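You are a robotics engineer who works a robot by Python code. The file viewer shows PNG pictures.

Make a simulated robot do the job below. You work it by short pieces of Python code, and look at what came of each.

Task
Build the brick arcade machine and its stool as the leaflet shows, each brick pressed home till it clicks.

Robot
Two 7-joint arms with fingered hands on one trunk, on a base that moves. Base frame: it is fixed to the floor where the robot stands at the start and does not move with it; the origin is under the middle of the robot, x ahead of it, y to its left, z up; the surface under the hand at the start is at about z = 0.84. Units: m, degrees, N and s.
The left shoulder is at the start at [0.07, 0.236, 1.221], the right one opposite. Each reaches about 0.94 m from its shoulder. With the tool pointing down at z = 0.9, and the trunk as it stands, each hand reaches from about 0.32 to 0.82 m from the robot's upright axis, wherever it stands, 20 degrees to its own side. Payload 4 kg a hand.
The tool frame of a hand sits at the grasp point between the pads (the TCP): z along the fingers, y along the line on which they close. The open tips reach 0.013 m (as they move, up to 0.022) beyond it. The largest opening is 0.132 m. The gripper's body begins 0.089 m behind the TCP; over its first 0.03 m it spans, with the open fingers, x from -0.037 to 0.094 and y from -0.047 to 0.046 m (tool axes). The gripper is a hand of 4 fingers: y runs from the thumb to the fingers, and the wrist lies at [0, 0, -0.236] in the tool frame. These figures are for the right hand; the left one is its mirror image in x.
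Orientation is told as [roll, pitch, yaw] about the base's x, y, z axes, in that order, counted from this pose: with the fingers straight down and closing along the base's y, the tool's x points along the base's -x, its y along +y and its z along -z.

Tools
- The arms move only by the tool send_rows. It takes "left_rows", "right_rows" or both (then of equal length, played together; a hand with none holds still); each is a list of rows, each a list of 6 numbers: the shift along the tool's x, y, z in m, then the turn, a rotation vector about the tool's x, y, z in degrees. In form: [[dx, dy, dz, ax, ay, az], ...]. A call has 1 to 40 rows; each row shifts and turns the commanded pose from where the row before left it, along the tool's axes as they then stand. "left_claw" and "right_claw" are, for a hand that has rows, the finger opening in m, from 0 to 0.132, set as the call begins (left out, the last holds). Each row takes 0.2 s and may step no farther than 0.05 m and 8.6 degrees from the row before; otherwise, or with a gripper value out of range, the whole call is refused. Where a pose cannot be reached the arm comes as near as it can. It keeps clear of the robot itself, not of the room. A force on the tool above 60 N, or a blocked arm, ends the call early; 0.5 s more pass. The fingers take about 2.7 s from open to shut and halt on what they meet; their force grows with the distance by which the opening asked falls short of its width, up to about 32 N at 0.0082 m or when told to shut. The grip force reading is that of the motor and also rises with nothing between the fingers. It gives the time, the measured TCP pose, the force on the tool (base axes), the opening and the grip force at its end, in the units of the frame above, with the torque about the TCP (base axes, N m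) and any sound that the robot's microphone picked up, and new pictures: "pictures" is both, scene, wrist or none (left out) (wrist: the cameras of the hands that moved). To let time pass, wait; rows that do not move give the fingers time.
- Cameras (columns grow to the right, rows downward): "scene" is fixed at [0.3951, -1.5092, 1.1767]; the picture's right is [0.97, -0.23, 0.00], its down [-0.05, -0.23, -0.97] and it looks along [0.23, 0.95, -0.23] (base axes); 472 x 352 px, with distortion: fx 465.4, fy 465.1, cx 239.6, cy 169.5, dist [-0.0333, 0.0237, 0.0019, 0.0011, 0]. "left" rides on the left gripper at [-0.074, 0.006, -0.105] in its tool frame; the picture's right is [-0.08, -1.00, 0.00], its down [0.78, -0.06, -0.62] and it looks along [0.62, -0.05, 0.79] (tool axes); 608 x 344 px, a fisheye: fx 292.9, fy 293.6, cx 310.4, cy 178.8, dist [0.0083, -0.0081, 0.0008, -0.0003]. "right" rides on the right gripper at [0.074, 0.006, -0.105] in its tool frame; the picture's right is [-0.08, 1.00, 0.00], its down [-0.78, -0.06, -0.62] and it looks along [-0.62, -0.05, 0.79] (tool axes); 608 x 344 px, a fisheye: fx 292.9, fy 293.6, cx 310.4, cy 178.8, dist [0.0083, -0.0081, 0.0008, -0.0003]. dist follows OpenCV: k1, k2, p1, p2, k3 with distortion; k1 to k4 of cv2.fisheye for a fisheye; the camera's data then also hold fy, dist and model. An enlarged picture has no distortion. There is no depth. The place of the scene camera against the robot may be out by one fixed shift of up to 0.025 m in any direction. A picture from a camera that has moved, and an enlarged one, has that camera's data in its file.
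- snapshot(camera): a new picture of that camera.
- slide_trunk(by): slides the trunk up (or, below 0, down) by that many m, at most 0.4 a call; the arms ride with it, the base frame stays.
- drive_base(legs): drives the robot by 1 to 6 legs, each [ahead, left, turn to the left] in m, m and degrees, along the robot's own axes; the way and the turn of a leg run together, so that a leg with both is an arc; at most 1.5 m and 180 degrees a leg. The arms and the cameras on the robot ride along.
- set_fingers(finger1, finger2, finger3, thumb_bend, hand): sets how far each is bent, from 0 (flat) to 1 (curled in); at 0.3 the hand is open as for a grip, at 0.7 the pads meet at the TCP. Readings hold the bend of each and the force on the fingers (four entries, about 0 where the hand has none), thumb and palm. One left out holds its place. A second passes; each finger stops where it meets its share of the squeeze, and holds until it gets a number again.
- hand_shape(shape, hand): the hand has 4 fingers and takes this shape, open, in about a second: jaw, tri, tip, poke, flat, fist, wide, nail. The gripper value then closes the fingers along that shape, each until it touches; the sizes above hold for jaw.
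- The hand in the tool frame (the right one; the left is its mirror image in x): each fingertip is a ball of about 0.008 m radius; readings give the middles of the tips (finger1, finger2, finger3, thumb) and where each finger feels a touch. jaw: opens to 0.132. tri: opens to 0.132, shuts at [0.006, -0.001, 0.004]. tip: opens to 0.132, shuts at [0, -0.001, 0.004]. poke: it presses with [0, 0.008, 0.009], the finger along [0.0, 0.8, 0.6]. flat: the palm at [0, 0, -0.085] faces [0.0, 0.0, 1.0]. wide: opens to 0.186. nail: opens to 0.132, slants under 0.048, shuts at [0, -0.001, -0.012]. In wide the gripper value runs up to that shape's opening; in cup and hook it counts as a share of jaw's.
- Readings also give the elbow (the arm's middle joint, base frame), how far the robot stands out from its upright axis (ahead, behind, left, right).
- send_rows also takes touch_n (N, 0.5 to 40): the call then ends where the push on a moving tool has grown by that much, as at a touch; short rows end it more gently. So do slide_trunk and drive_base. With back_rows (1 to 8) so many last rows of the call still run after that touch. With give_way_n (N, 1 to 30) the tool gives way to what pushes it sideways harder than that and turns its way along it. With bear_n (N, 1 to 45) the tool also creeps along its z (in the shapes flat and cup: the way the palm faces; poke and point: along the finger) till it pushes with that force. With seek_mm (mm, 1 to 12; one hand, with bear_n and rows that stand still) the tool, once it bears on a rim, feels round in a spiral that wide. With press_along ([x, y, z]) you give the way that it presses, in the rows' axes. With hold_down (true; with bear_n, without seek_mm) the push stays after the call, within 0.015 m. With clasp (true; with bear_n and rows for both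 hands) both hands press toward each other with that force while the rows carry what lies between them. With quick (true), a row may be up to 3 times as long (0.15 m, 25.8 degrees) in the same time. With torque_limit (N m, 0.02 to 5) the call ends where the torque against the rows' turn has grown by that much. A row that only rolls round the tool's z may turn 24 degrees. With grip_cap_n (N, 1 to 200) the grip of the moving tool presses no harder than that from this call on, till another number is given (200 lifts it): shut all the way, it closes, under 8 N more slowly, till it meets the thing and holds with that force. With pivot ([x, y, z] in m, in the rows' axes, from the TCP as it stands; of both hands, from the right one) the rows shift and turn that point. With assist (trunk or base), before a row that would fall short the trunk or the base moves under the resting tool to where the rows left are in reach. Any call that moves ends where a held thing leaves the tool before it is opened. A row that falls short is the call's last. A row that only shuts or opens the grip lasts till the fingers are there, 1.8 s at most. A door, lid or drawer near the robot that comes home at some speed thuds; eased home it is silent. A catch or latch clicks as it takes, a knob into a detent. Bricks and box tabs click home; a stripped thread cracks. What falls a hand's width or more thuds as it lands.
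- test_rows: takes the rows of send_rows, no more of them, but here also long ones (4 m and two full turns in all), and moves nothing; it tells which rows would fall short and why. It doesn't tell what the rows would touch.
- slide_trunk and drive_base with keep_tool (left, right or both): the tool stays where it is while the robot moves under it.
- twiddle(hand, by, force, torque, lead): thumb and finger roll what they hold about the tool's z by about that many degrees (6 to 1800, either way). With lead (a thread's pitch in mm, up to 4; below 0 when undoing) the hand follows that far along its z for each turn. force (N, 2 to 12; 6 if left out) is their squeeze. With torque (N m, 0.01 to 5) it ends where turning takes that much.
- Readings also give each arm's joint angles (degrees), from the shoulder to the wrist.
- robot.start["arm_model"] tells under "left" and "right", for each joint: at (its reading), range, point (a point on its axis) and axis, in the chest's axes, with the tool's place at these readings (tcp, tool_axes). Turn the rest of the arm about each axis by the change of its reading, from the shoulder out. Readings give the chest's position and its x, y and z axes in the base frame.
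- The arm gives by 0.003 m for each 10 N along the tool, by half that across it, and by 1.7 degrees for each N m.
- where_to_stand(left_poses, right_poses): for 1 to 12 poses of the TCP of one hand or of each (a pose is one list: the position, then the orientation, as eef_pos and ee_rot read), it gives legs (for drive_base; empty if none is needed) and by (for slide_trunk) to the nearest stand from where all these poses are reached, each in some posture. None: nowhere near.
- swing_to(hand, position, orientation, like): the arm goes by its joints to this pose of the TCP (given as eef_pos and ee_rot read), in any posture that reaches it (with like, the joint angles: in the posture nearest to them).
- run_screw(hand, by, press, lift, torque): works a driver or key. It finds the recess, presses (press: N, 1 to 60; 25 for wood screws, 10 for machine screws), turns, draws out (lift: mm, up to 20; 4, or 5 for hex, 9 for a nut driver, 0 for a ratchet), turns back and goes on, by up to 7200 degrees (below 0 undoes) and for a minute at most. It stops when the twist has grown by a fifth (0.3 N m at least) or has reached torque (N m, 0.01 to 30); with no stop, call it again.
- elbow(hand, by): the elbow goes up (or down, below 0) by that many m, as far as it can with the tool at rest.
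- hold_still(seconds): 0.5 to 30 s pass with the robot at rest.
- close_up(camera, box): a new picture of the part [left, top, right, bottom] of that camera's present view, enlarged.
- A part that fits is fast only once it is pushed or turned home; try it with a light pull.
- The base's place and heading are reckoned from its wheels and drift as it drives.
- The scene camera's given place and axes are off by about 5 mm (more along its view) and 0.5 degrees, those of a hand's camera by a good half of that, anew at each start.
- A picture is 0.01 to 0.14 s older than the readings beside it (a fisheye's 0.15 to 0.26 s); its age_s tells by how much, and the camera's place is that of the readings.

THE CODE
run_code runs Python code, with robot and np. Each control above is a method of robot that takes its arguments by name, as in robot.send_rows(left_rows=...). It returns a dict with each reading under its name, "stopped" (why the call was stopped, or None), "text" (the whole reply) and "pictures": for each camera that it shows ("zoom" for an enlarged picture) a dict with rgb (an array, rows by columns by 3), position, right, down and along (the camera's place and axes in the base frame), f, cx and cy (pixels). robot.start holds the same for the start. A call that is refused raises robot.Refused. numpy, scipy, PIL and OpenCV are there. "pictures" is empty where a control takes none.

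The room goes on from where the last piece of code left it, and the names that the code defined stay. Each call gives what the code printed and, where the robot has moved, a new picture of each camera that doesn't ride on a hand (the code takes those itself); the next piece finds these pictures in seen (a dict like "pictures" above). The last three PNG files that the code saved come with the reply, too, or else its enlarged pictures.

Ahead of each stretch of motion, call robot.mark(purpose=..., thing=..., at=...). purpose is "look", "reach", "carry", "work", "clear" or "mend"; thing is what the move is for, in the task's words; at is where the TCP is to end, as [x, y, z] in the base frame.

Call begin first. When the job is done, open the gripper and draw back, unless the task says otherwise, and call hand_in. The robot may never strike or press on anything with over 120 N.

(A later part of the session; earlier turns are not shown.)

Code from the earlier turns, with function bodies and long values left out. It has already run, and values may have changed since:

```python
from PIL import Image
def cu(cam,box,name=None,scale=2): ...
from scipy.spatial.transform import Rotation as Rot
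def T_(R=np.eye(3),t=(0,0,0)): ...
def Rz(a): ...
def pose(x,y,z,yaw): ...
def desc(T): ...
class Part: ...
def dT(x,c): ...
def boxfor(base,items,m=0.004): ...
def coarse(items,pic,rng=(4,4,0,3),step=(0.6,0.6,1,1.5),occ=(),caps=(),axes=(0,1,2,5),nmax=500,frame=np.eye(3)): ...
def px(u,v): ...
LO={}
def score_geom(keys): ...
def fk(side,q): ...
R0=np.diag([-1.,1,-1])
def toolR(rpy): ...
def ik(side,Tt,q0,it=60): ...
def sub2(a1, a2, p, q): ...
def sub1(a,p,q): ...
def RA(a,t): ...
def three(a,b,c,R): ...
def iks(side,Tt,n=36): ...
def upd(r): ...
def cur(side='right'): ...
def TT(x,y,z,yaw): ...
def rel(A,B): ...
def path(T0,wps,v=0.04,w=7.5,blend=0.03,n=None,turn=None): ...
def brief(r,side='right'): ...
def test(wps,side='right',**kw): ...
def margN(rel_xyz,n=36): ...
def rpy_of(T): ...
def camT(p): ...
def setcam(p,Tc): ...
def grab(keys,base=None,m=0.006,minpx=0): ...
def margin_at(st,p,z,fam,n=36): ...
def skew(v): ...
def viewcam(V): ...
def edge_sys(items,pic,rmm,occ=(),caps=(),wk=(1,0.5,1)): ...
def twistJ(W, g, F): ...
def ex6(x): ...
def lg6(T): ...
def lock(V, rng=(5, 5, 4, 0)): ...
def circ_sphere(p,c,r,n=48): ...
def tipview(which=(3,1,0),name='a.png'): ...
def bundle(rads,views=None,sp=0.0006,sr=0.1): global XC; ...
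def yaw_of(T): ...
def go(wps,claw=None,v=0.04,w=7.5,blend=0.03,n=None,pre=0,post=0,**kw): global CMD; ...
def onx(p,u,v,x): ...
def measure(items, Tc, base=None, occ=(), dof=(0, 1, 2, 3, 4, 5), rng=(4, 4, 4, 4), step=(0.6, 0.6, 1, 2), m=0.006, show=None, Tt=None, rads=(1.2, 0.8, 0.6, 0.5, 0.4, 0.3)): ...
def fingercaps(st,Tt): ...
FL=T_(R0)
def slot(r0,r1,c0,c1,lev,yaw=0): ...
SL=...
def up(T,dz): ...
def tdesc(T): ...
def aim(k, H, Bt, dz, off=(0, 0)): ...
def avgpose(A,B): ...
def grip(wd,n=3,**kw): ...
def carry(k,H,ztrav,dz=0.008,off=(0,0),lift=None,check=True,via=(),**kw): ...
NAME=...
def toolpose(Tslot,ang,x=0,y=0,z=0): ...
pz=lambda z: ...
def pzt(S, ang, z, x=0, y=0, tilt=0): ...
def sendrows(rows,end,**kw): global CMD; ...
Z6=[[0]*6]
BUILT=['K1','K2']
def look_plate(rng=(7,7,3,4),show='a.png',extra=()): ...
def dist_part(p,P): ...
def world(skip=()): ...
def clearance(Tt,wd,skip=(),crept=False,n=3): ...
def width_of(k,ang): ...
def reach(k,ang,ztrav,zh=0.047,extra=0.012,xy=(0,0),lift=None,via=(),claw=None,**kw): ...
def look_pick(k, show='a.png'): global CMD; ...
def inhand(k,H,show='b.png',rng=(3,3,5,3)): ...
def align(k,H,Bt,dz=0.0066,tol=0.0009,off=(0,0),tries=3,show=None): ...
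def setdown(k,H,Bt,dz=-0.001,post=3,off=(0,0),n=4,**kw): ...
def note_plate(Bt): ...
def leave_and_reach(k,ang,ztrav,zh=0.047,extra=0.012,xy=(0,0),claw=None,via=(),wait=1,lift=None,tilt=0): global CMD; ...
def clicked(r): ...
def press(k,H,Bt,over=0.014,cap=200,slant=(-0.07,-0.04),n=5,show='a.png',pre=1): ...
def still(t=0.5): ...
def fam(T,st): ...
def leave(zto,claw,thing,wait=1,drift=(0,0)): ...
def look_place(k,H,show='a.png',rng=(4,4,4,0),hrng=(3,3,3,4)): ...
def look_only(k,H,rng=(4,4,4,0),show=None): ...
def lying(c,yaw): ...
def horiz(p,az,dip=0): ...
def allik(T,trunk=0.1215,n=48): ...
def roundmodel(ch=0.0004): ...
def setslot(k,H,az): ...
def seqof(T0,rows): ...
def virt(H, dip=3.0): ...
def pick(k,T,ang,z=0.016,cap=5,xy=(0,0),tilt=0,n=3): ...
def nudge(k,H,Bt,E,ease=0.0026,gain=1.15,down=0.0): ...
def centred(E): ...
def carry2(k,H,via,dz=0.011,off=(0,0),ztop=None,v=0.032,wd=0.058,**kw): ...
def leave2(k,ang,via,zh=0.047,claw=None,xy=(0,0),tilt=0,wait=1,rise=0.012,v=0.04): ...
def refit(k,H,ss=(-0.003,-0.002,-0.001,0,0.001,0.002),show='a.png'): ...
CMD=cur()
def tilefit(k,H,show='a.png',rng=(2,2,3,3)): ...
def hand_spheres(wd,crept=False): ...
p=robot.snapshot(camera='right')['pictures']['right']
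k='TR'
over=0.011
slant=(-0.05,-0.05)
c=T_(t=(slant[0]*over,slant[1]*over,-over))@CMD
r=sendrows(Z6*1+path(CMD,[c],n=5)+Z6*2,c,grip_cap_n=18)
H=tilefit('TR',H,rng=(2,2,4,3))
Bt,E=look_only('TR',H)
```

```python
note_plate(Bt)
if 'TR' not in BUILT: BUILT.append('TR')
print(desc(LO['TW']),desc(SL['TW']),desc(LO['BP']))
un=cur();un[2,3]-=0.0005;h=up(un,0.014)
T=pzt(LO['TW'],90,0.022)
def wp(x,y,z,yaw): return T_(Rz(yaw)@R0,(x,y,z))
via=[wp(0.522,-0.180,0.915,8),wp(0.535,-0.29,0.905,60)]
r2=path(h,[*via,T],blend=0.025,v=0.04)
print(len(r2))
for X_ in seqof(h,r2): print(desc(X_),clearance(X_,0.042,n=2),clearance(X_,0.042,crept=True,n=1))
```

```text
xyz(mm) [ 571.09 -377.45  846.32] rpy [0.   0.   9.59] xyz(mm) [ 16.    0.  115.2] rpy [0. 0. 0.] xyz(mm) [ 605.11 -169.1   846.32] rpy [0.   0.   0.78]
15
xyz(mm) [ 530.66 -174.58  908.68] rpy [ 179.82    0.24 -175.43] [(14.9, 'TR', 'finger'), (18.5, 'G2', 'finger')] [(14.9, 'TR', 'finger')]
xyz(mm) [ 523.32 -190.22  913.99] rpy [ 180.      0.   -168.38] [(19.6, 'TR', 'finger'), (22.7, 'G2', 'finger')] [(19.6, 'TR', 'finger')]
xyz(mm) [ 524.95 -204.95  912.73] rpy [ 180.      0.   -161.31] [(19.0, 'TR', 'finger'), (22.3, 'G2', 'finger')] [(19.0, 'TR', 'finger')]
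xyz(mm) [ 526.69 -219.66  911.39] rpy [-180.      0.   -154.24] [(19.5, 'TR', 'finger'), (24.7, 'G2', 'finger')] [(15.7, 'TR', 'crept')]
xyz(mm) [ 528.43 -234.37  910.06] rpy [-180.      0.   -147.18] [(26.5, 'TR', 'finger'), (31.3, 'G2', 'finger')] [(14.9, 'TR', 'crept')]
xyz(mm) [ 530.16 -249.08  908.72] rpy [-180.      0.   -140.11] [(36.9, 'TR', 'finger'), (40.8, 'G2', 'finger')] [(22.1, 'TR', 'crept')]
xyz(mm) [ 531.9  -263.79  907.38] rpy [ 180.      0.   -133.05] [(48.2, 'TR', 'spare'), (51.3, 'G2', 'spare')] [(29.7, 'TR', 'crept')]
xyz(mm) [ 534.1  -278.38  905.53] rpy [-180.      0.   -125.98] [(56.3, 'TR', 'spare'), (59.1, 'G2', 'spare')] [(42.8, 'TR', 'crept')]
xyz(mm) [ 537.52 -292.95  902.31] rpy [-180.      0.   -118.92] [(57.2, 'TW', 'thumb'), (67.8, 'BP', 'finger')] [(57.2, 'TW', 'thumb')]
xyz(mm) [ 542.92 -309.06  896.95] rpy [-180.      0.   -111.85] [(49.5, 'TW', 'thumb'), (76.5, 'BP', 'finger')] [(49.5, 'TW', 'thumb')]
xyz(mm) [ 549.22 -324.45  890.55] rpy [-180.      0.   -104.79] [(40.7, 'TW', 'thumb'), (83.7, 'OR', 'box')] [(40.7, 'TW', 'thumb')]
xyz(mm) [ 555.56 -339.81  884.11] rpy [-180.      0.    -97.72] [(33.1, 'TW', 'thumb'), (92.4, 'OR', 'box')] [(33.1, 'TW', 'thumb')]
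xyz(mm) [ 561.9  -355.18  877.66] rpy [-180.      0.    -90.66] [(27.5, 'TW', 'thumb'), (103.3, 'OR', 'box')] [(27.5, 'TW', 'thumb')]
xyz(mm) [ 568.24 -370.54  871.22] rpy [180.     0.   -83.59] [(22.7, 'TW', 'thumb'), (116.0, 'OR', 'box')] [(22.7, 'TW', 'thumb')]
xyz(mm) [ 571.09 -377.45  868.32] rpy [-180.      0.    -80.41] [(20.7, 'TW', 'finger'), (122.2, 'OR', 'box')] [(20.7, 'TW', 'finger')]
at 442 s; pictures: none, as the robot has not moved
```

```python
r=leave2('TW',90,via,zh=0.022,claw=0.042,wait=1,rise=0.014)
Tp=look_pick('TW')
z=cu('scene',[150,110,259,200],'b.png',scale=2)
print(desc(np.linalg.inv(CMD)@Tp))
```

```text
22 [(14.9, 'TR', 'finger'), (19.6, 'TR', 'finger'), (19.0, 'TR', 'finger'), (19.5, 'TR', 'finger'), (26.5, 'TR', 'finger'), (36.9, 'TR', 'finger'), (48.2, 'TR', 'spare'), (56.3, 'TR', 'spare'), (57.2, 'TW', 'thumb'), (49.5, 'TW', 'thumb'), (40.7, 'TW', 'thumb'), (33.1, 'TW', 'thumb'), (27.5, 'TW', 'thumb'), (22.7, 'TW', 'thumb'), (20.7, 'TW', 'finger')]
t 446.8 stop None | [0.5706, -0.3792, 0.8692] [0.7, 0.2, 99.8] F [0.3, 0.5, 0.2] M [0.0, -0.03, 0.05] w 0.0412 g 0.1
   > right joints allow a turn about the tool's z of: [220.0, -120.0]
  mean [-0.1, -0.15, -0.16] ff [0.0, 0.0, 0.1, 0.1, 0.0, 0.0] [-0.0001, 0.0282, -0.0119] [0.0002, -0.0315, -0.0114]
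 part xyz(mm) [ 568.61 -377.51  846.25] rpy [0.   0.   9.18] {'n': 194, 'inl': 0.98, 'med': 0.014} moved [-2.5 -0.1 -0.1]
xyz(mm) [-2.51  1.9  23.88] rpy [-179.85    0.63  -89.37]
at 447 s; pictures: scene, a.png, b.png
```

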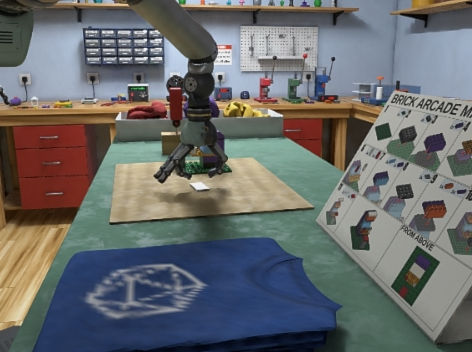

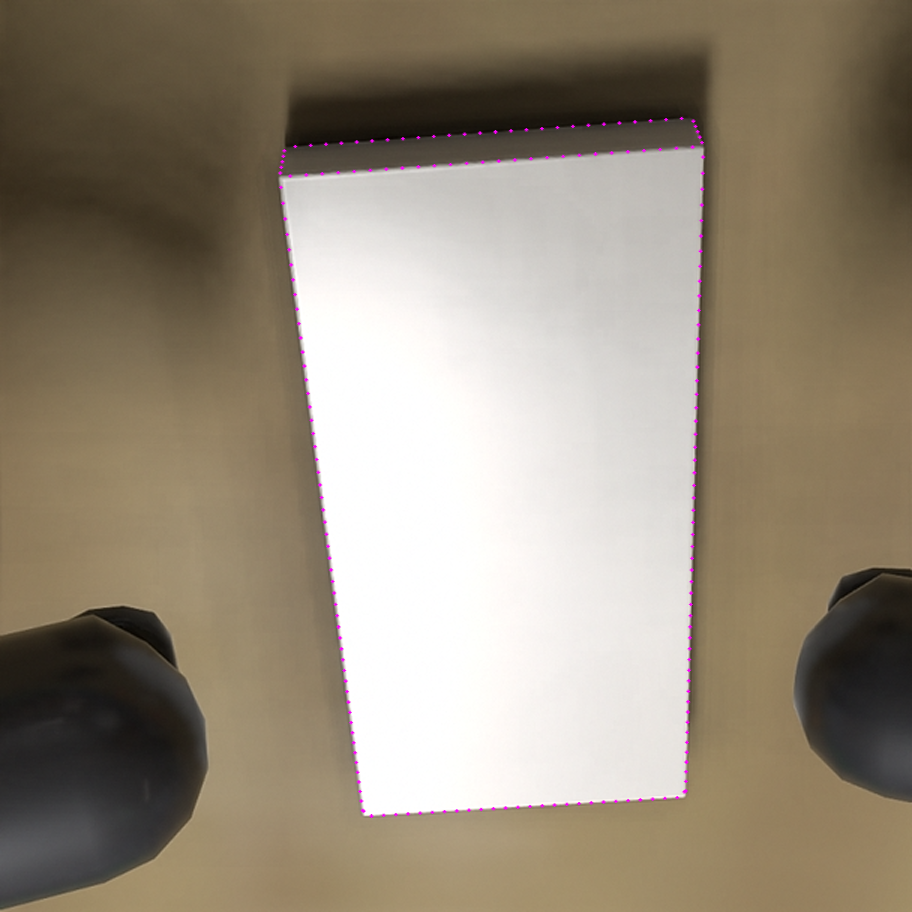

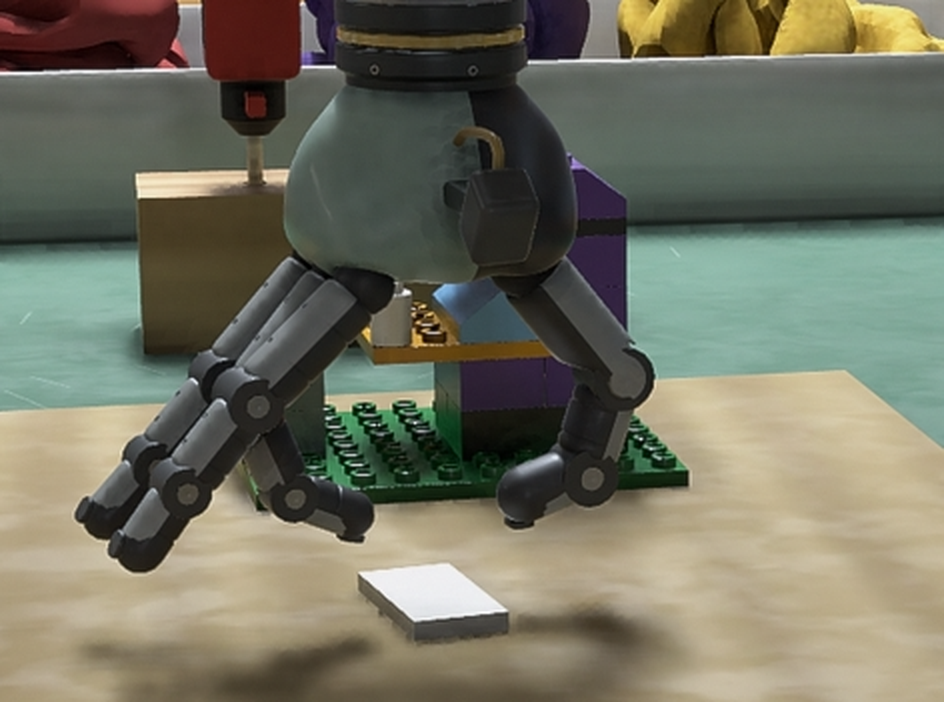

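```python
robot.mark(purpose='reach',thing=NAME['TW'],at=toolpose(Tp,90,-0.0012,0,-0.0025)[:3,3].tolist())
g1=pzt(Tp,90,0.010,-0.0012,0);g=pzt(Tp,90,-0.0045,-0.0012,0)
r=sendrows(path(CMD,[g1],n=2)+path(g1,[g],n=3)+Z6*2,g)
print(r['right_fingertips'],r.get('right_touch'))
z=cu('scene',[160,150,239,210],'b.png',scale=2)
p=robot.snapshot(camera='right')['pictures']['right'];Image.fromarray(p['rgb']).resize((1216,688)).save('a.png')
```

```text
t 448.4 stop None | [0.568, -0.3778, 0.8426] [-0.1, 0.0, 99.2] F [0.8, 1.3, 3.4] M [0.0, -0.02, 0.01] w 0.0415 g 0.0
   > right joints allow a turn about the tool's z of: [220.0, -120.0]
  mean [0.09, 1.14, 2.3] ff [0.0, 1.6, 0.0, 0.0, 1.2, 0.0] [-0.0001, 0.0282, -0.0119] [0.0002, -0.0315, -0.0114]
[[0.0229, 0.1026, -0.0116], [-0.0001, 0.0282, -0.0119], [-0.0231, 0.1007, -0.0123], [0.0002, -0.0315, -0.0114]] [None, [0.0006, 0.0246, -0.0034], None, [0.0009, -0.0294, -0.0035]]
at 448 s; pictures: scene, b.png, a.png
```

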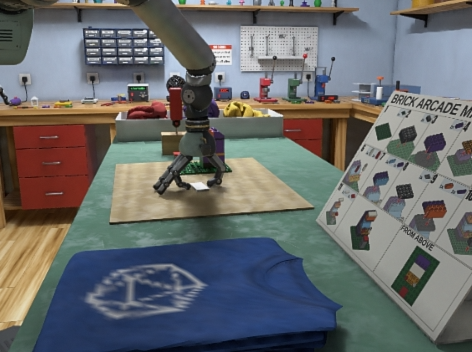

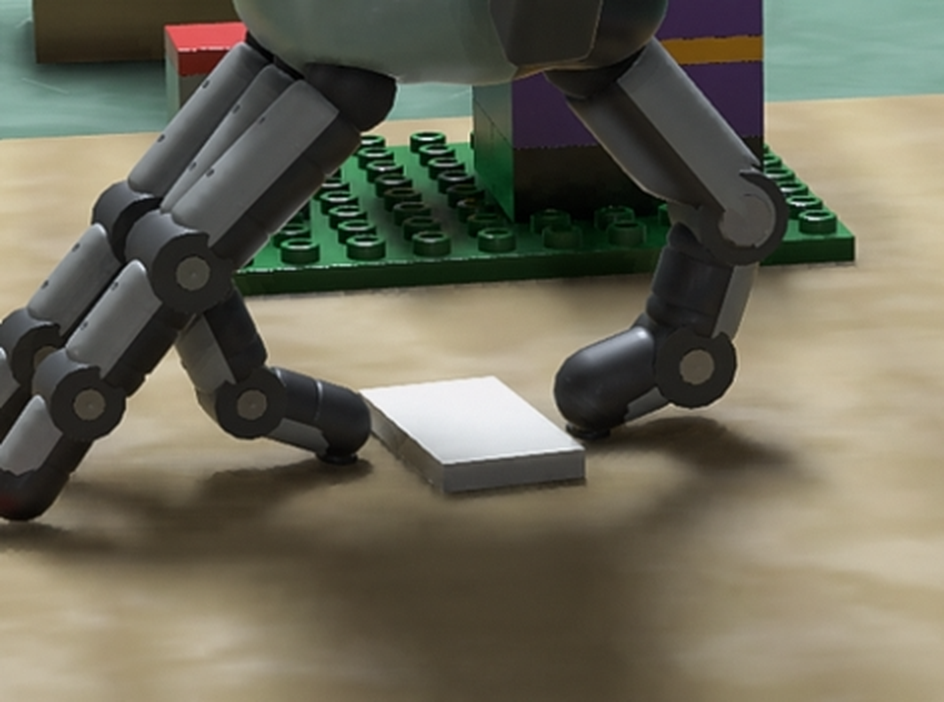

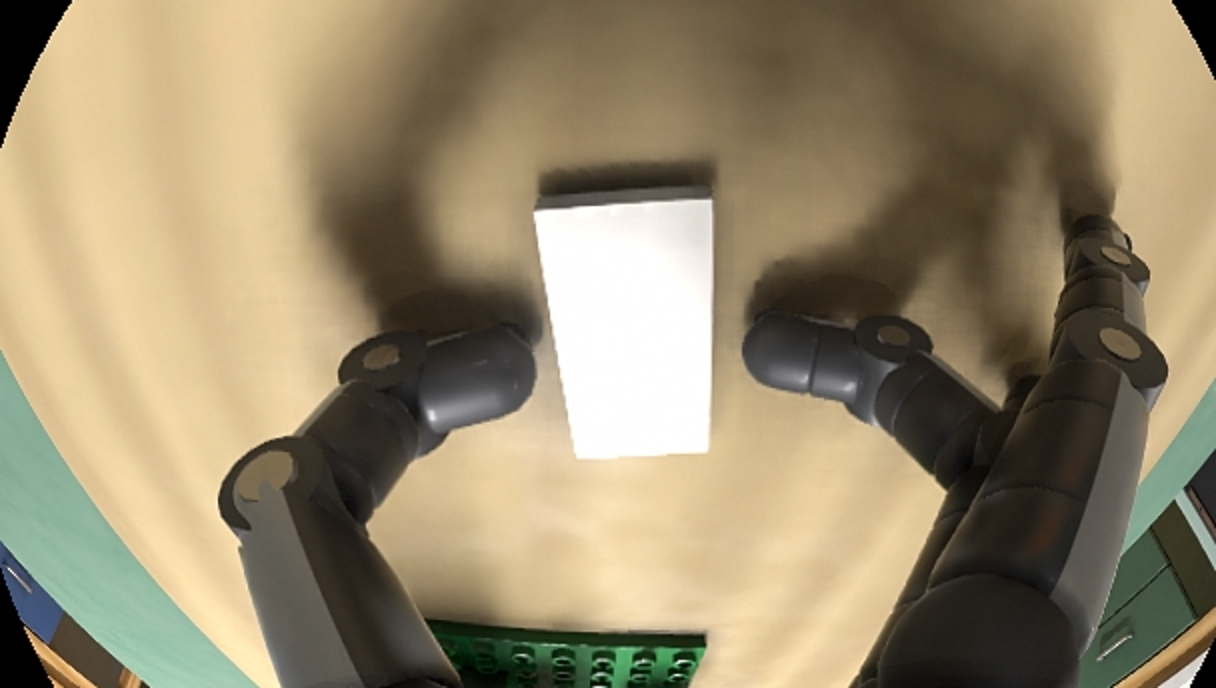

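```python
r=grip(0.0,n=7,grip_cap_n=5)
assert 0.02<r['right_gripper_width']<0.036
goalTW=(LO['BP']@SL['TW'])[:3,3]
robot.mark(purpose='carry',thing=NAME['TW'],at=(goalTW+[0,0,0.004]).tolist())
c=up(CMD,0.016)
r=sendrows(path(CMD,[c],n=4)+Z6*3,c)
H=tilefit('TW',np.linalg.inv(FL)@pose(0,-0.0012,0,-90) if False else np.linalg.inv(pzt(Tp,90,0.0,-0.0012,0))@Tp,rng=(3,3,4,3))
print(r['right_fingertips'],r.get('right_touch'))
z=cu('scene',[160,150,239,210],'b.png',scale=2)
```

```text
t 450.1 stop None | [0.567, -0.379, 0.8451] [0.6, -0.1, 99.1] F [-1.6, -0.2, 7.5] M [-0.05, 0.45, -0.01] w 0.0256 g 5.0
   > right joints allow a turn about the tool's z of: [220.0, -120.0]
  mean [-0.2, 0.0, 4.01] ff [2.4, 3.9, 2.4, 0.1, 4.2, 0.0] [[0.0236, 0.0959, -0.0071], [0.0003, 0.0198, -0.0111], [-0.0233, 0.0956, -0.0076], [-0.0007, -0.0241, -0.0133]] [[0.0229, 0.096, -0.0001], [-0.0004, 0.0139, -0.0066], [-0.0223, 0.0956, 0.0005], [0.0002, -0.0188, -0.007]]
t 451.6 stop None | [0.5685, -0.3785, 0.8573] [-0.1, 0.0, 99.2] F [-0.4, 0.4, 0.5] M [0.03, 0.0, 0.02] w 0.0242 g 4.6
   > right joints allow a turn about the tool's z of: [220.0, -120.0]
  mean [0.38, -0.08, -0.01] ff [0.0, 4.0, 0.0, 0.0, 4.1, 0.0] [0.0003, 0.0198, -0.0111] [0.0, -0.0233, -0.0119]
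 in hand xyz(mm) [-0.59 -1.09 -0.02] rpy [ -0.18   0.07 -89.95] {'n': 162, 'inl': 0.99, 'med': 0.011}
 in hand xyz(mm) [-0.59 -1.09 -0.02] rpy [ -0.19   0.07 -89.95] {'n': 162, 'inl': 0.99, 'med': 0.012}
 in hand xyz(mm) [-0.59 -1.09 -0.02] rpy [ -0.18   0.07 -89.95] {'n': 162, 'inl': 0.99, 'med': 0.012}
[[0.0231, 0.091, -0.0035], [0.0003, 0.0198, -0.0111], [-0.0223, 0.0906, -0.0033], [0.0, -0.0233, -0.0119]] [None, [-0.0005, 0.0137, -0.0043], None, [-0.0004, -0.0171, -0.0027]]
at 452 s; pictures: scene, a.png, b.png
```

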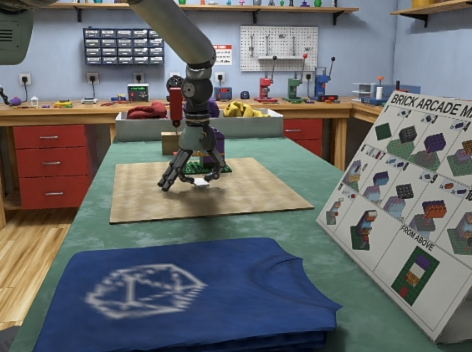

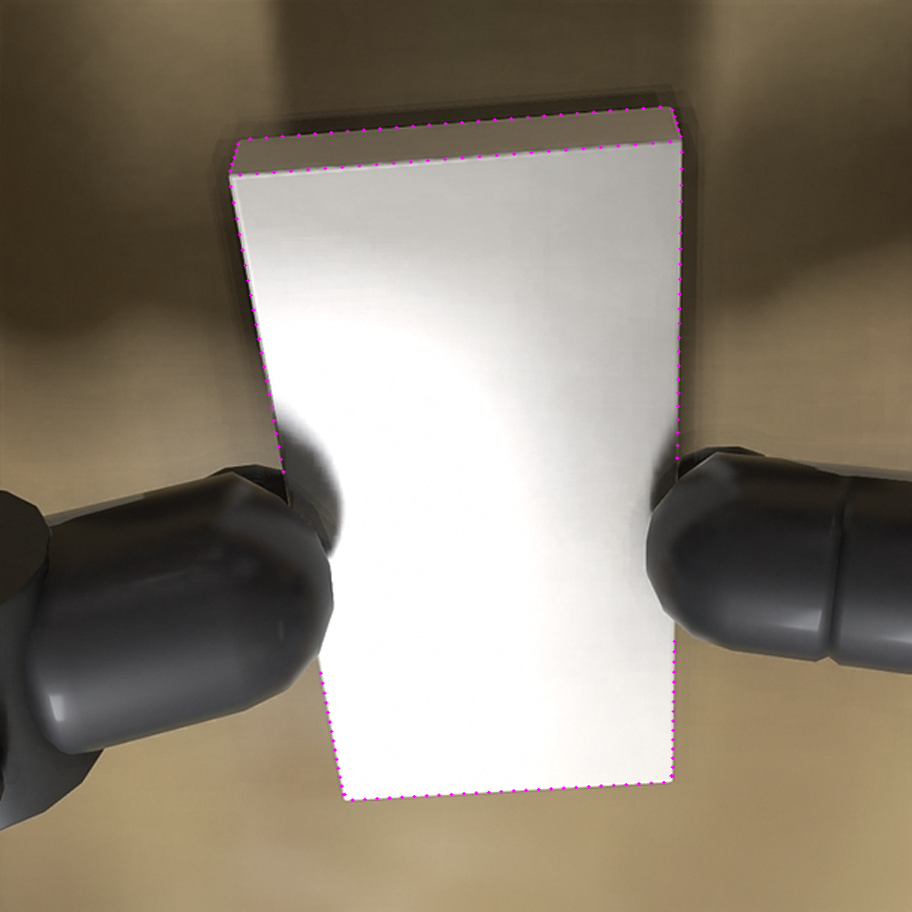

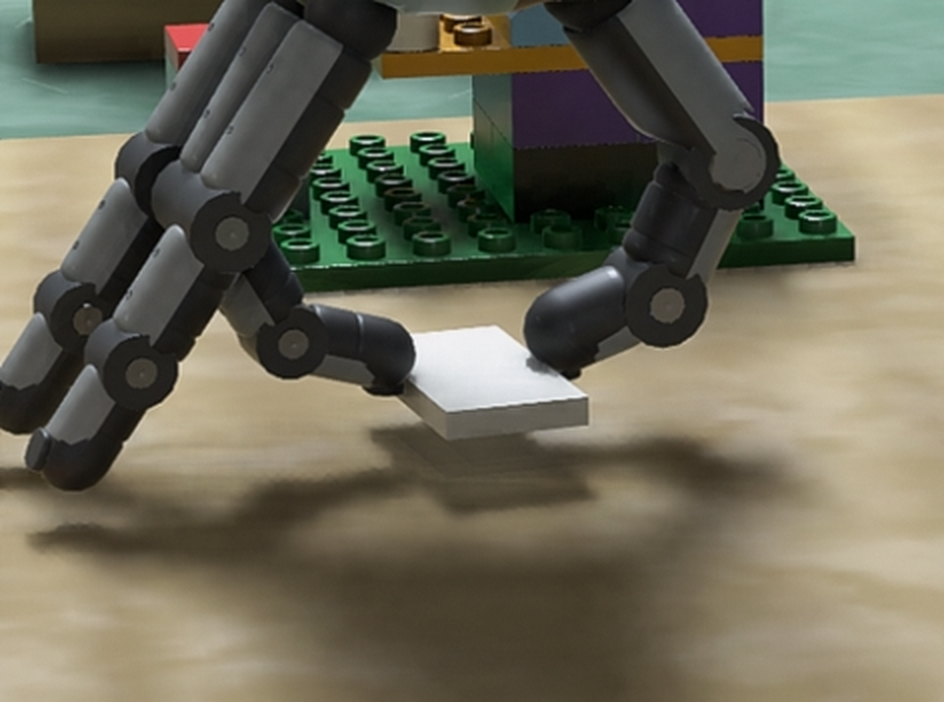

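```python
r=carry2('TW',H,[(0.585,-0.325,0.955),(0.607,-0.245,0.980)],dz=0.010,off=(-0.0008,0),ztop=0.978,v=0.022,wd=0.026)
H=tilefit('TW',H)
Bt,E=look_only('TW',H,show='c.png')
z=cu('scene',[170,100,259,174],'b.png',scale=2)
```

```text
14 hand (7.8, 'PS', 'thumb') part (np.float64(0.006549797553256049), 'OR')
t 455.7 stop None | [0.6187, -0.1694, 0.9715] [-0.1, -0.4, 90.8] F [-0.8, 0.5, 0.3] M [0.01, 0.0, 0.0] w 0.0242 g 4.7
   > right joints allow a turn about the tool's z of: [190.0, -160.0]
  mean [-0.3, 0.13, -0.13] ff [0.0, 4.0, 0.0, 0.0, 3.9, 0.0] [0.0003, 0.0198, -0.0111] [0.0, -0.0233, -0.0119]
 in hand xyz(mm) [-0.58 -1.14 -0.05] rpy [ -0.21   0.12 -89.97] {'n': 162, 'inl': 0.98, 'med': 0.01}
 in hand xyz(mm) [-0.58 -1.14 -0.04] rpy [ -0.21   0.11 -89.97] {'n': 162, 'inl': 0.98, 'med': 0.01}
 in hand xyz(mm) [-0.58 -1.14 -0.04] rpy [ -0.21   0.11 -89.97] {'n': 162, 'inl': 0.98, 'med': 0.01}
 plate xyz(mm) [ 604.27 -172.09  845.26] rpy [-0.14  0.06  0.82] {'n': 3274, 'inl': 0.73, 'med': 0.084}
 brick vs slot xyz(mm) [-0.51  1.59 11.01] rpy [ 0.34 -0.04  0.01]
at 456 s; pictures: scene, a.png, c.png, b.png
```

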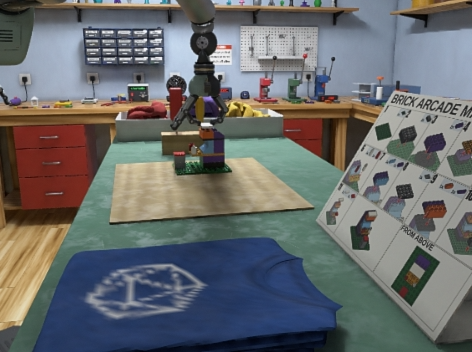

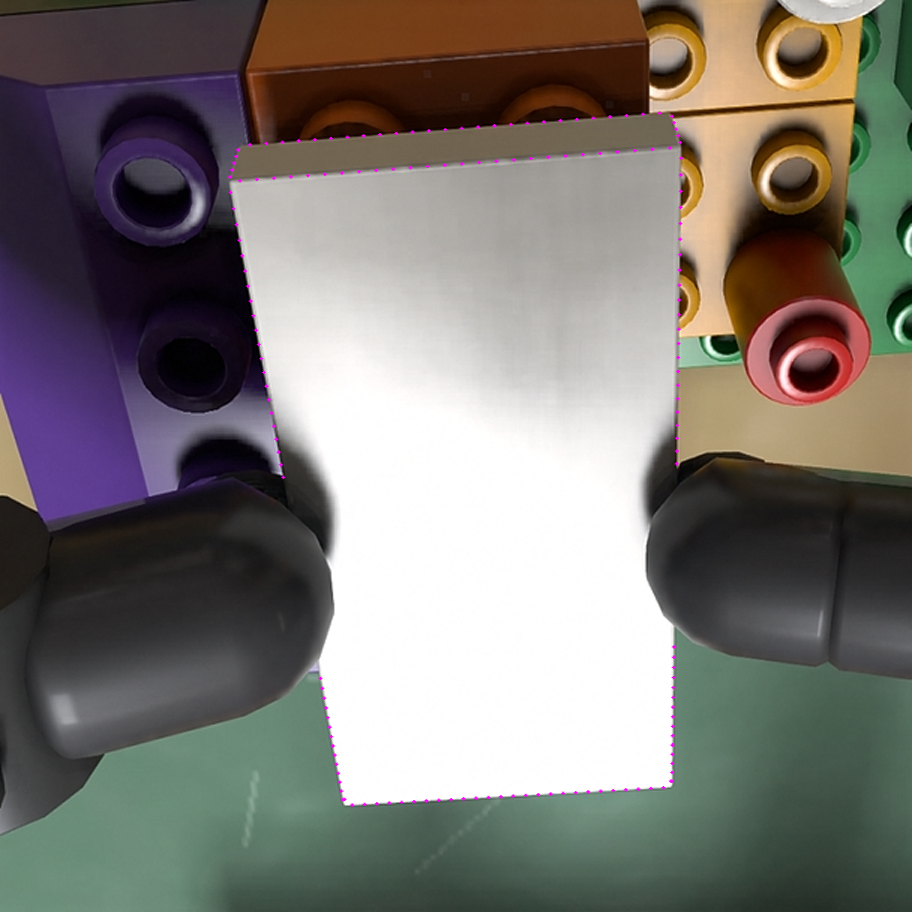

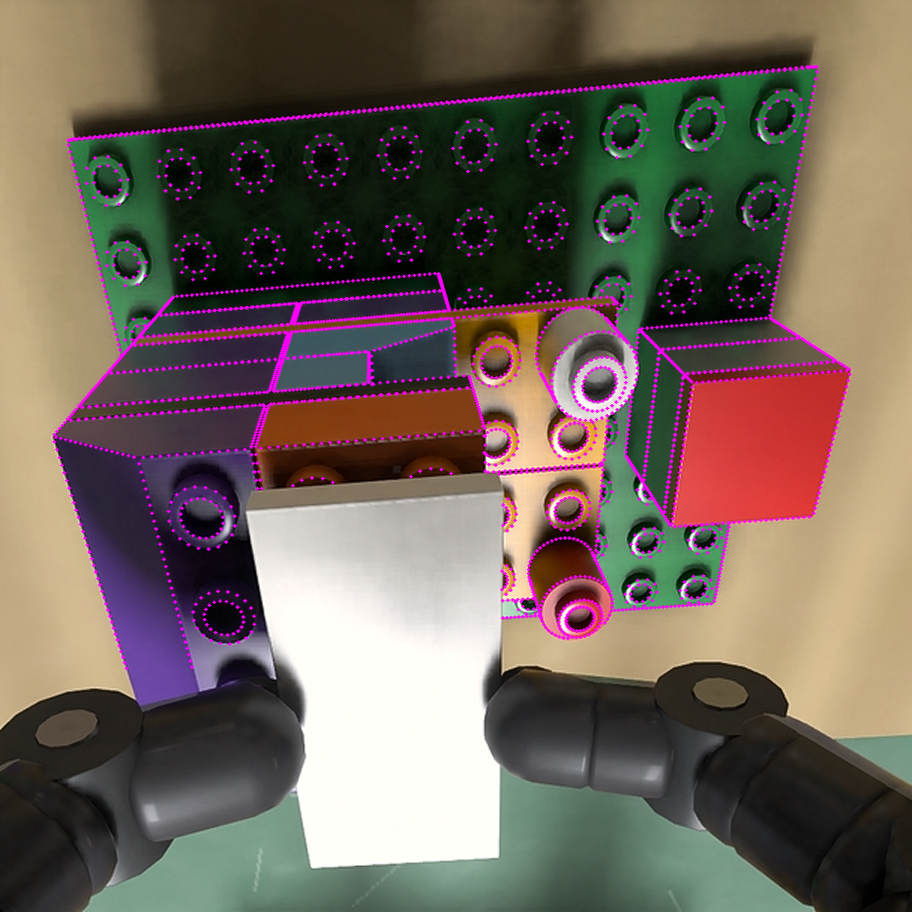

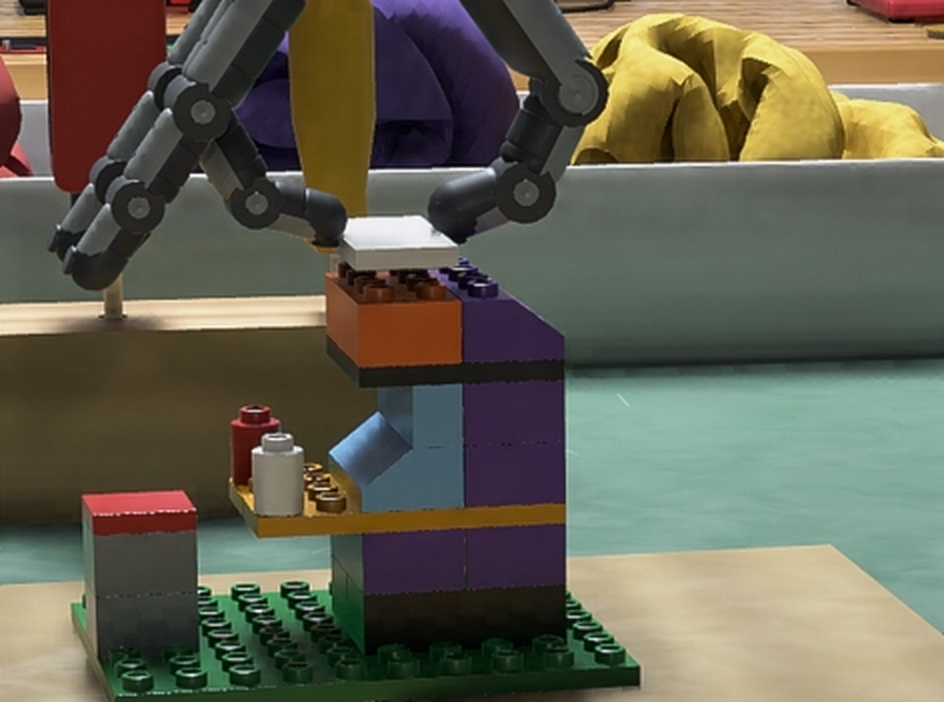

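```python
note_plate(Bt)
r=setdown('TW',H,Bt,dz=-0.0005,off=(0.4*E[0,3],0.3*E[1,3]))
H=tilefit('TW',H)
Bt,E=look_only('TW',H,show='c.png')
print(centred(E))
z=cu('scene',[170,100,259,174],'b.png',scale=2)
```

```text
t 457.2 stop None | [0.6191, -0.1705, 0.9642] [0.0, 0.0, 90.7] F [0.6, -1.3, 8.2] M [-0.02, 0.0, -0.01] w 0.0251 g 5.2
   > right joints allow a turn about the tool's z of: [190.0, -160.0]
  mean [0.88, -1.93, 6.49] ff [0.0, 6.3, 0.0, 0.1, 7.3, 0.1] [0.0003, 0.0198, -0.0111] [0.0001, -0.0243, -0.0121]
 in hand xyz(mm) [-0.69 -1.19  0.76] rpy [ -0.27   0.46 -90.01] {'n': 165, 'inl': 0.98, 'med': 0.015}
 in hand xyz(mm) [-0.69 -1.19  0.76] rpy [ -0.26   0.46 -90.  ] {'n': 165, 'inl': 0.98, 'med': 0.015}
 in hand xyz(mm) [-0.69 -1.19  0.76] rpy [ -0.27   0.46 -90.01] {'n': 165, 'inl': 0.98, 'med': 0.015}
 plate xyz(mm) [ 604.09 -171.4   846.37] rpy [-0.05  0.13  0.75] {'n': 3175, 'inl': 0.72, 'med': 0.084}
 brick vs slot xyz(mm) [-0.05 -0.09  3.43] rpy [-0.21  0.33 -0.05]
True
at 457 s; pictures: scene, a.png, c.png, b.png
```

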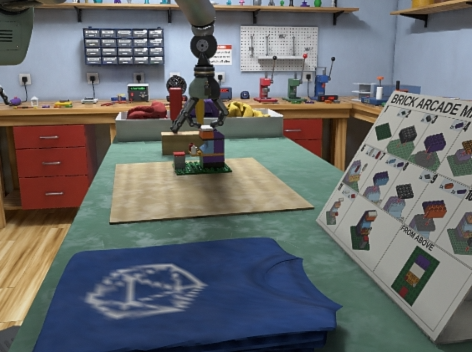

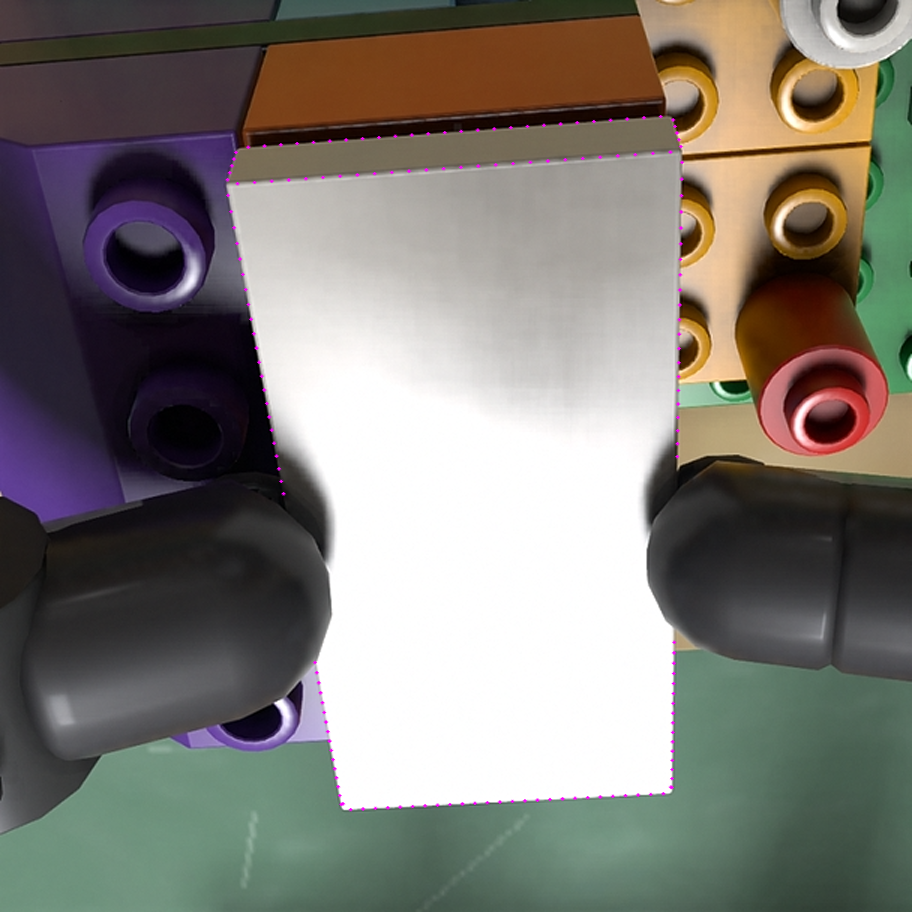

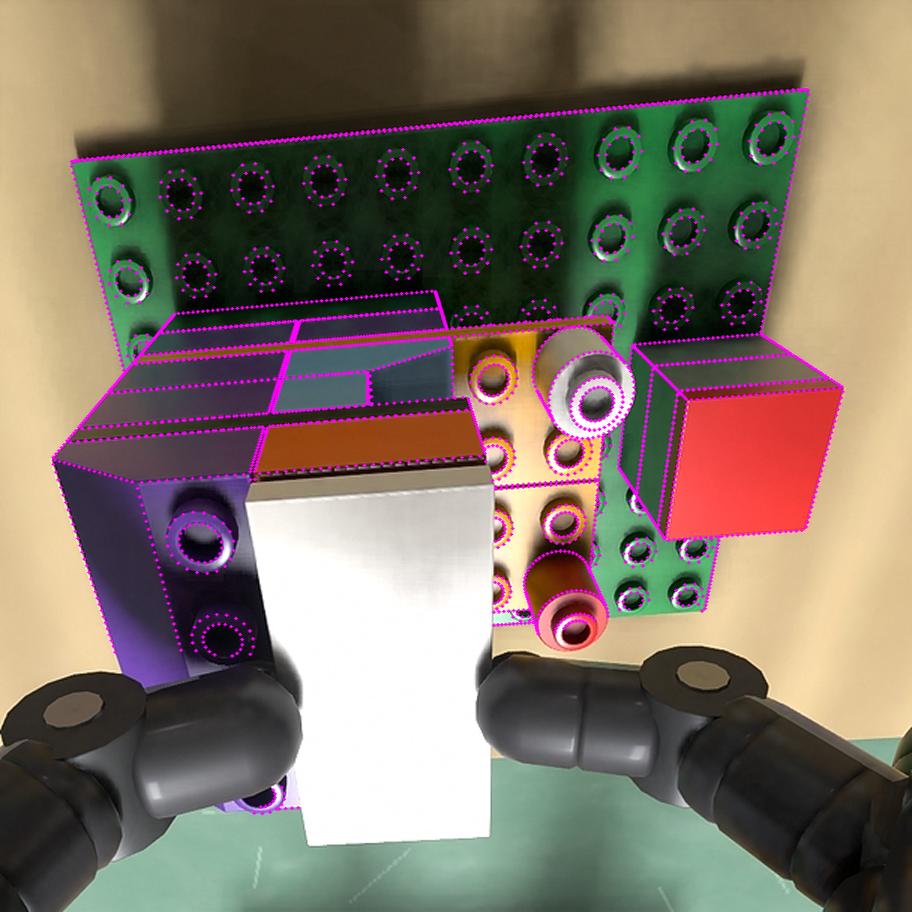

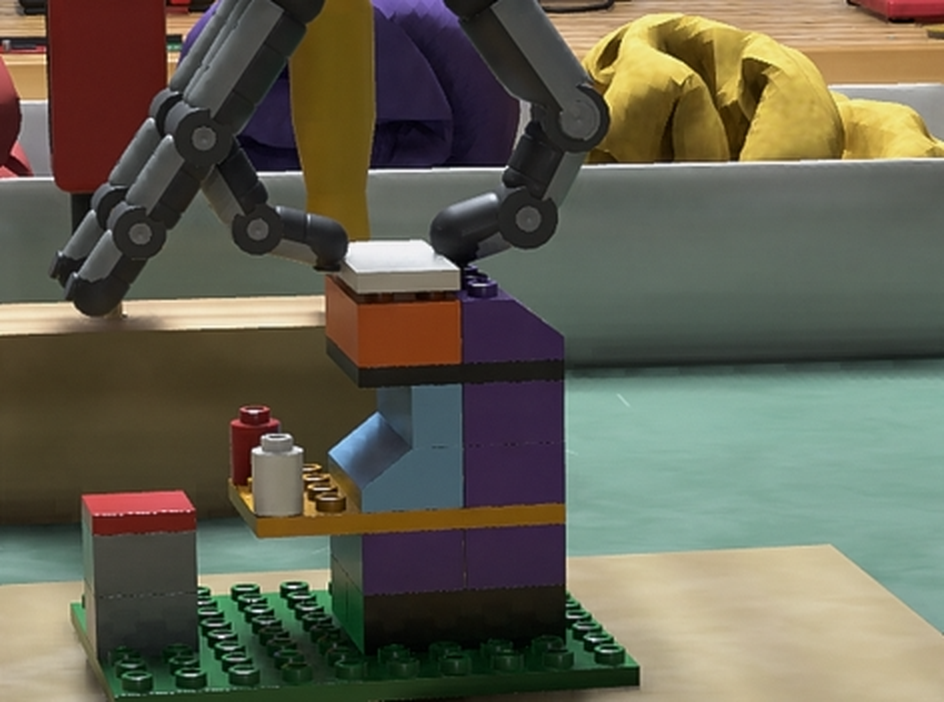

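```python
k='TW'
robot.mark(purpose='work',thing=NAME[k],at=(cur()@Bt@SL[k]@np.linalg.inv(H))[:3,3].tolist())
over=0.012;slant=(-0.02,-0.08)
c=T_(t=(slant[0]*over,slant[1]*over,-over))@CMD
r=sendrows(Z6*1+path(CMD,[c],n=5)+Z6*2,c,grip_cap_n=24)
print(r.get('right_touch'))
H=tilefit('TW',H,rng=(2,2,4,3))
Bt,E=look_only('TW',H)
z=cu('scene',[170,100,259,174],'b.png',scale=2)
```

```text
t 458.9 stop None | [0.6195, -0.1708, 0.9598] [-0.8, -0.2, 90.8] F [0.1, -2.7, 27.0] M [0.01, -0.22, -0.02] w 0.0257 g 23.7
   > right joints allow a turn about the tool's z of: [190.0, -160.0]
  mean [0.32, -2.48, 26.93] ff [0.0, 28.3, 0.1, 0.0, 37.8, 0.0] [0.0001, 0.0204, -0.0119] [-0.0007, -0.0237, -0.0137]
[None, [-0.0003, 0.0159, -0.005], None, [-0.0002, -0.0182, -0.0049]]
 in hand xyz(mm) [-0.7  -0.76  1.88] rpy [ -1.03  -1.03 -89.96] {'n': 164, 'inl': 0.99, 'med': 0.017}
 in hand xyz(mm) [-0.7  -0.77  1.88] rpy [ -1.02  -1.04 -89.96] {'n': 164, 'inl': 0.99, 'med': 0.017}
 in hand xyz(mm) [-0.7  -0.77  1.88] rpy [ -1.02  -1.03 -89.96] {'n': 164, 'inl': 0.99, 'med': 0.018}
 plate xyz(mm) [ 604.34 -171.85  845.59] rpy [-0.08 -0.06  0.86] {'n': 3156, 'inl': 0.71, 'med': 0.089}
 brick vs slot xyz(mm) [ 0.03 -0.05  0.88] rpy [-0.75 -1.77 -0.03]
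at 459 s; pictures: scene, a.png, b.png
```

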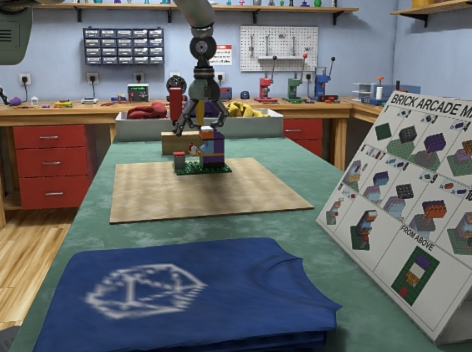

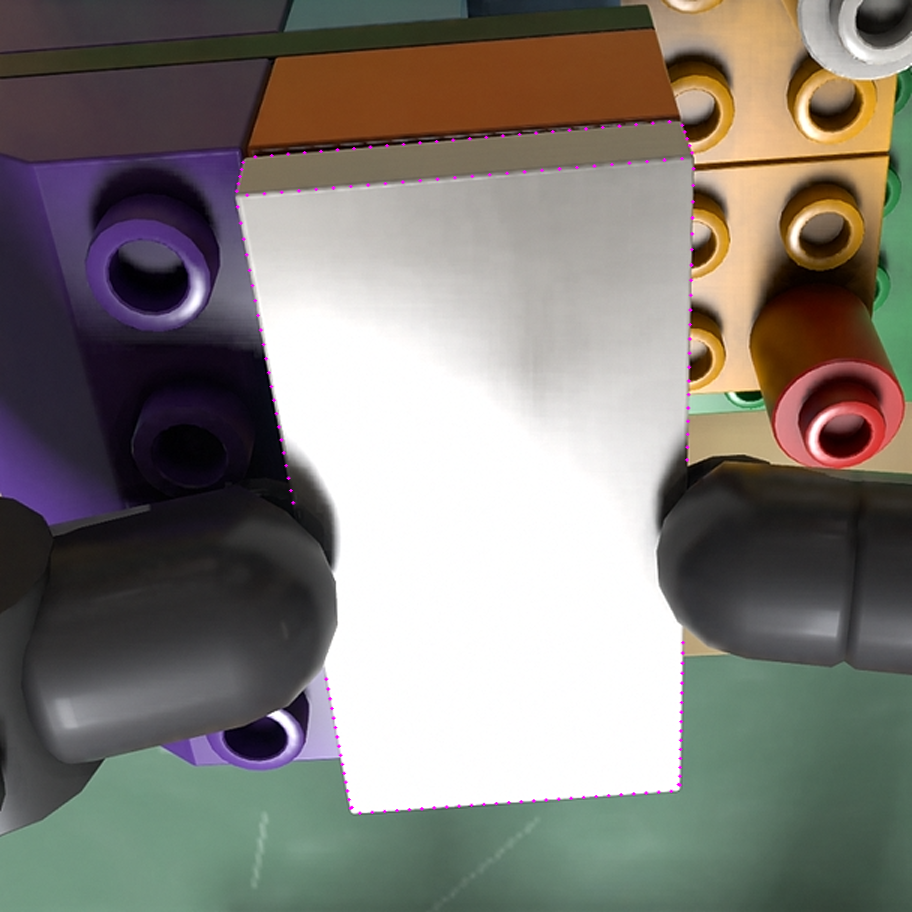

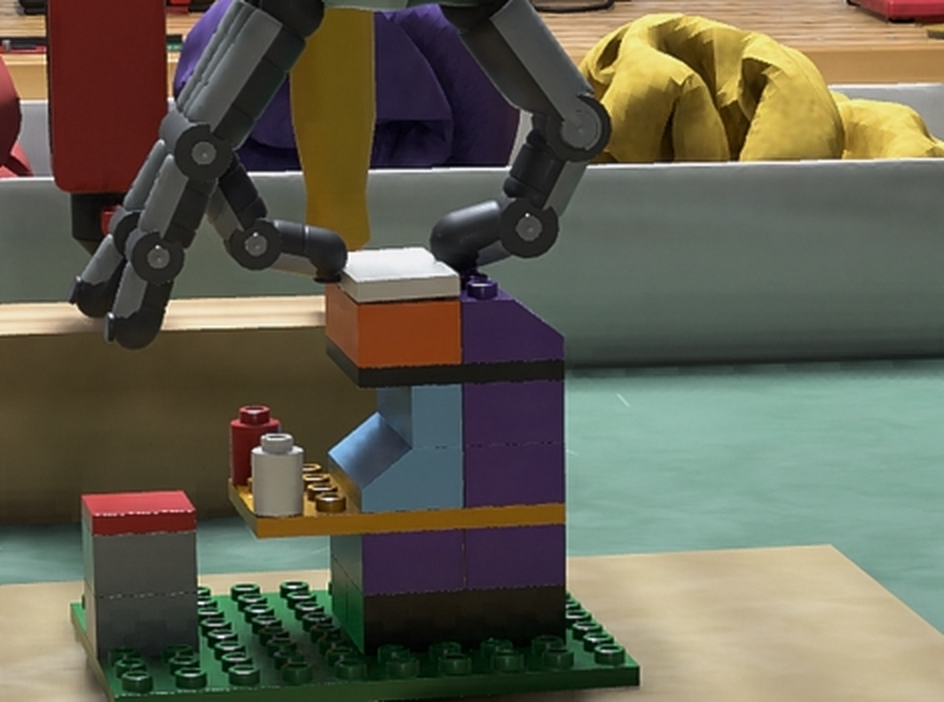

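```python
note_plate(Bt)
Tt=cur()@Bt@SL['TW'];print('seat',desc(Tt))
robot.mark(purpose='work',thing=NAME[k],at=(Tt[:3,3]+[0.002,-0.002,0.003]).tolist())
un=CMD.copy();un[:3,3]=cur()[:3,3]+[0,0,-0.0003]
r=sendrows(path(CMD,[un],n=2)+Z6,un,grip_cap_n=6)
hv=pzt(Tt,90,0.0075,0.001,-0.002,0)
# thumb a little lower than the finger, turned about the TCP
hv=hv@T_(Rot.from_euler('x',-2.0,degrees=True).as_matrix())
m=up(un,0.005)
r=sendrows(Z6+path(un,[m],n=1)+path(m,[hv],n=1)+Z6,hv,right_claw=0.032)
r=sendrows(Z6*3,hv,right_claw=0.005,grip_cap_n=200)
print(r['right_fingertips'],r.get('right_touch'))
H=tilefit('TW',np.linalg.inv(cur())@up(Tt,0.0008),rng=(3,3,3,2))
Bt,E=look_only('TW',H)
print('TCP vs seat',desc(np.linalg.inv(Bt@SL['TW'])))
z=cu('scene',[180,105,239,154],'b.png',scale=2)
```

```text
seat xyz(mm) [ 620.22 -171.46  960.81] rpy [-0.08 -0.06  0.86]
t 460.0 stop None | [0.6203, -0.1702, 0.9608] [-0.2, 0.0, 90.8] F [0.7, 0.9, 5.8] M [0.01, -0.06, -0.01] w 0.0241 g 6.5
   > right joints allow a turn about the tool's z of: [190.0, -160.0]
  mean None ff [0.0, 7.4, 0.0, 0.0, 10.9, 0.1] [-0.0006, 0.0188, -0.0111] [0.0007, -0.0237, -0.0126]
t 462.9 stop None | [0.6195, -0.1748, 0.9689] [1.9, -0.2, 90.8] F [-0.3, -0.3, -0.5] M [-0.01, -0.01, -0.01] w 0.0318 g 0.0
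   > right joints allow a turn about the tool's z of: [190.0, -160.0]
  mean None ff [0.0, 0.1, 0.0, 0.1, 0.1, 0.1] [0.001, 0.0245, -0.01] [-0.0007, -0.0259, -0.0113]
t 464.4 stop None | [0.6195, -0.1748, 0.9687] [1.9, -0.2, 90.8] F [-0.1, 0.2, 0.6] M [-0.01, 0.04, 0.01] w 0.0043 g 0.1
   > right joints allow a turn about the tool's z of: [190.0, -160.0]
  mean [0.1, 0.01, 0.12] ff [0.0, 0.1, 0.0, 0.1, 0.0, 0.0] [0.0, 0.0083, -0.0106] [-0.0003, -0.0116, -0.0122]
[[0.0228, 0.103, -0.0125], [0.0, 0.0083, -0.0106], [-0.0226, 0.1023, -0.0123], [-0.0003, -0.0116, -0.0122]] None
 in hand xyz(mm) [ 3.15 -0.53 -6.25] rpy [ -1.02  -3.51 -89.95] {'n': 140, 'inl': 0.97, 'med': 0.021}
 in hand xyz(mm) [ 3.15 -0.53 -6.25] rpy [ -1.02  -3.51 -89.95] {'n': 140, 'inl': 0.97, 'med': 0.021}
 in hand xyz(mm) [ 3.15 -0.53 -6.25] rpy [ -1.02  -3.51 -89.95] {'n': 140, 'inl': 0.97, 'med': 0.021}
 plate xyz(mm) [ 603.57 -171.93  846.13] rpy [-0.11  0.1   0.78] {'n': 3101, 'inl': 0.73, 'med': 0.081}
 brick vs slot xyz(mm) [ 0.02 -0.14  1.14] rpy [-0.71 -1.71  0.06]
TCP vs seat xyz(mm) [-0.32 -3.32  7.39] rpy [178.2    0.31 -89.98]
at 464 s; pictures: scene, a.png, b.png
```

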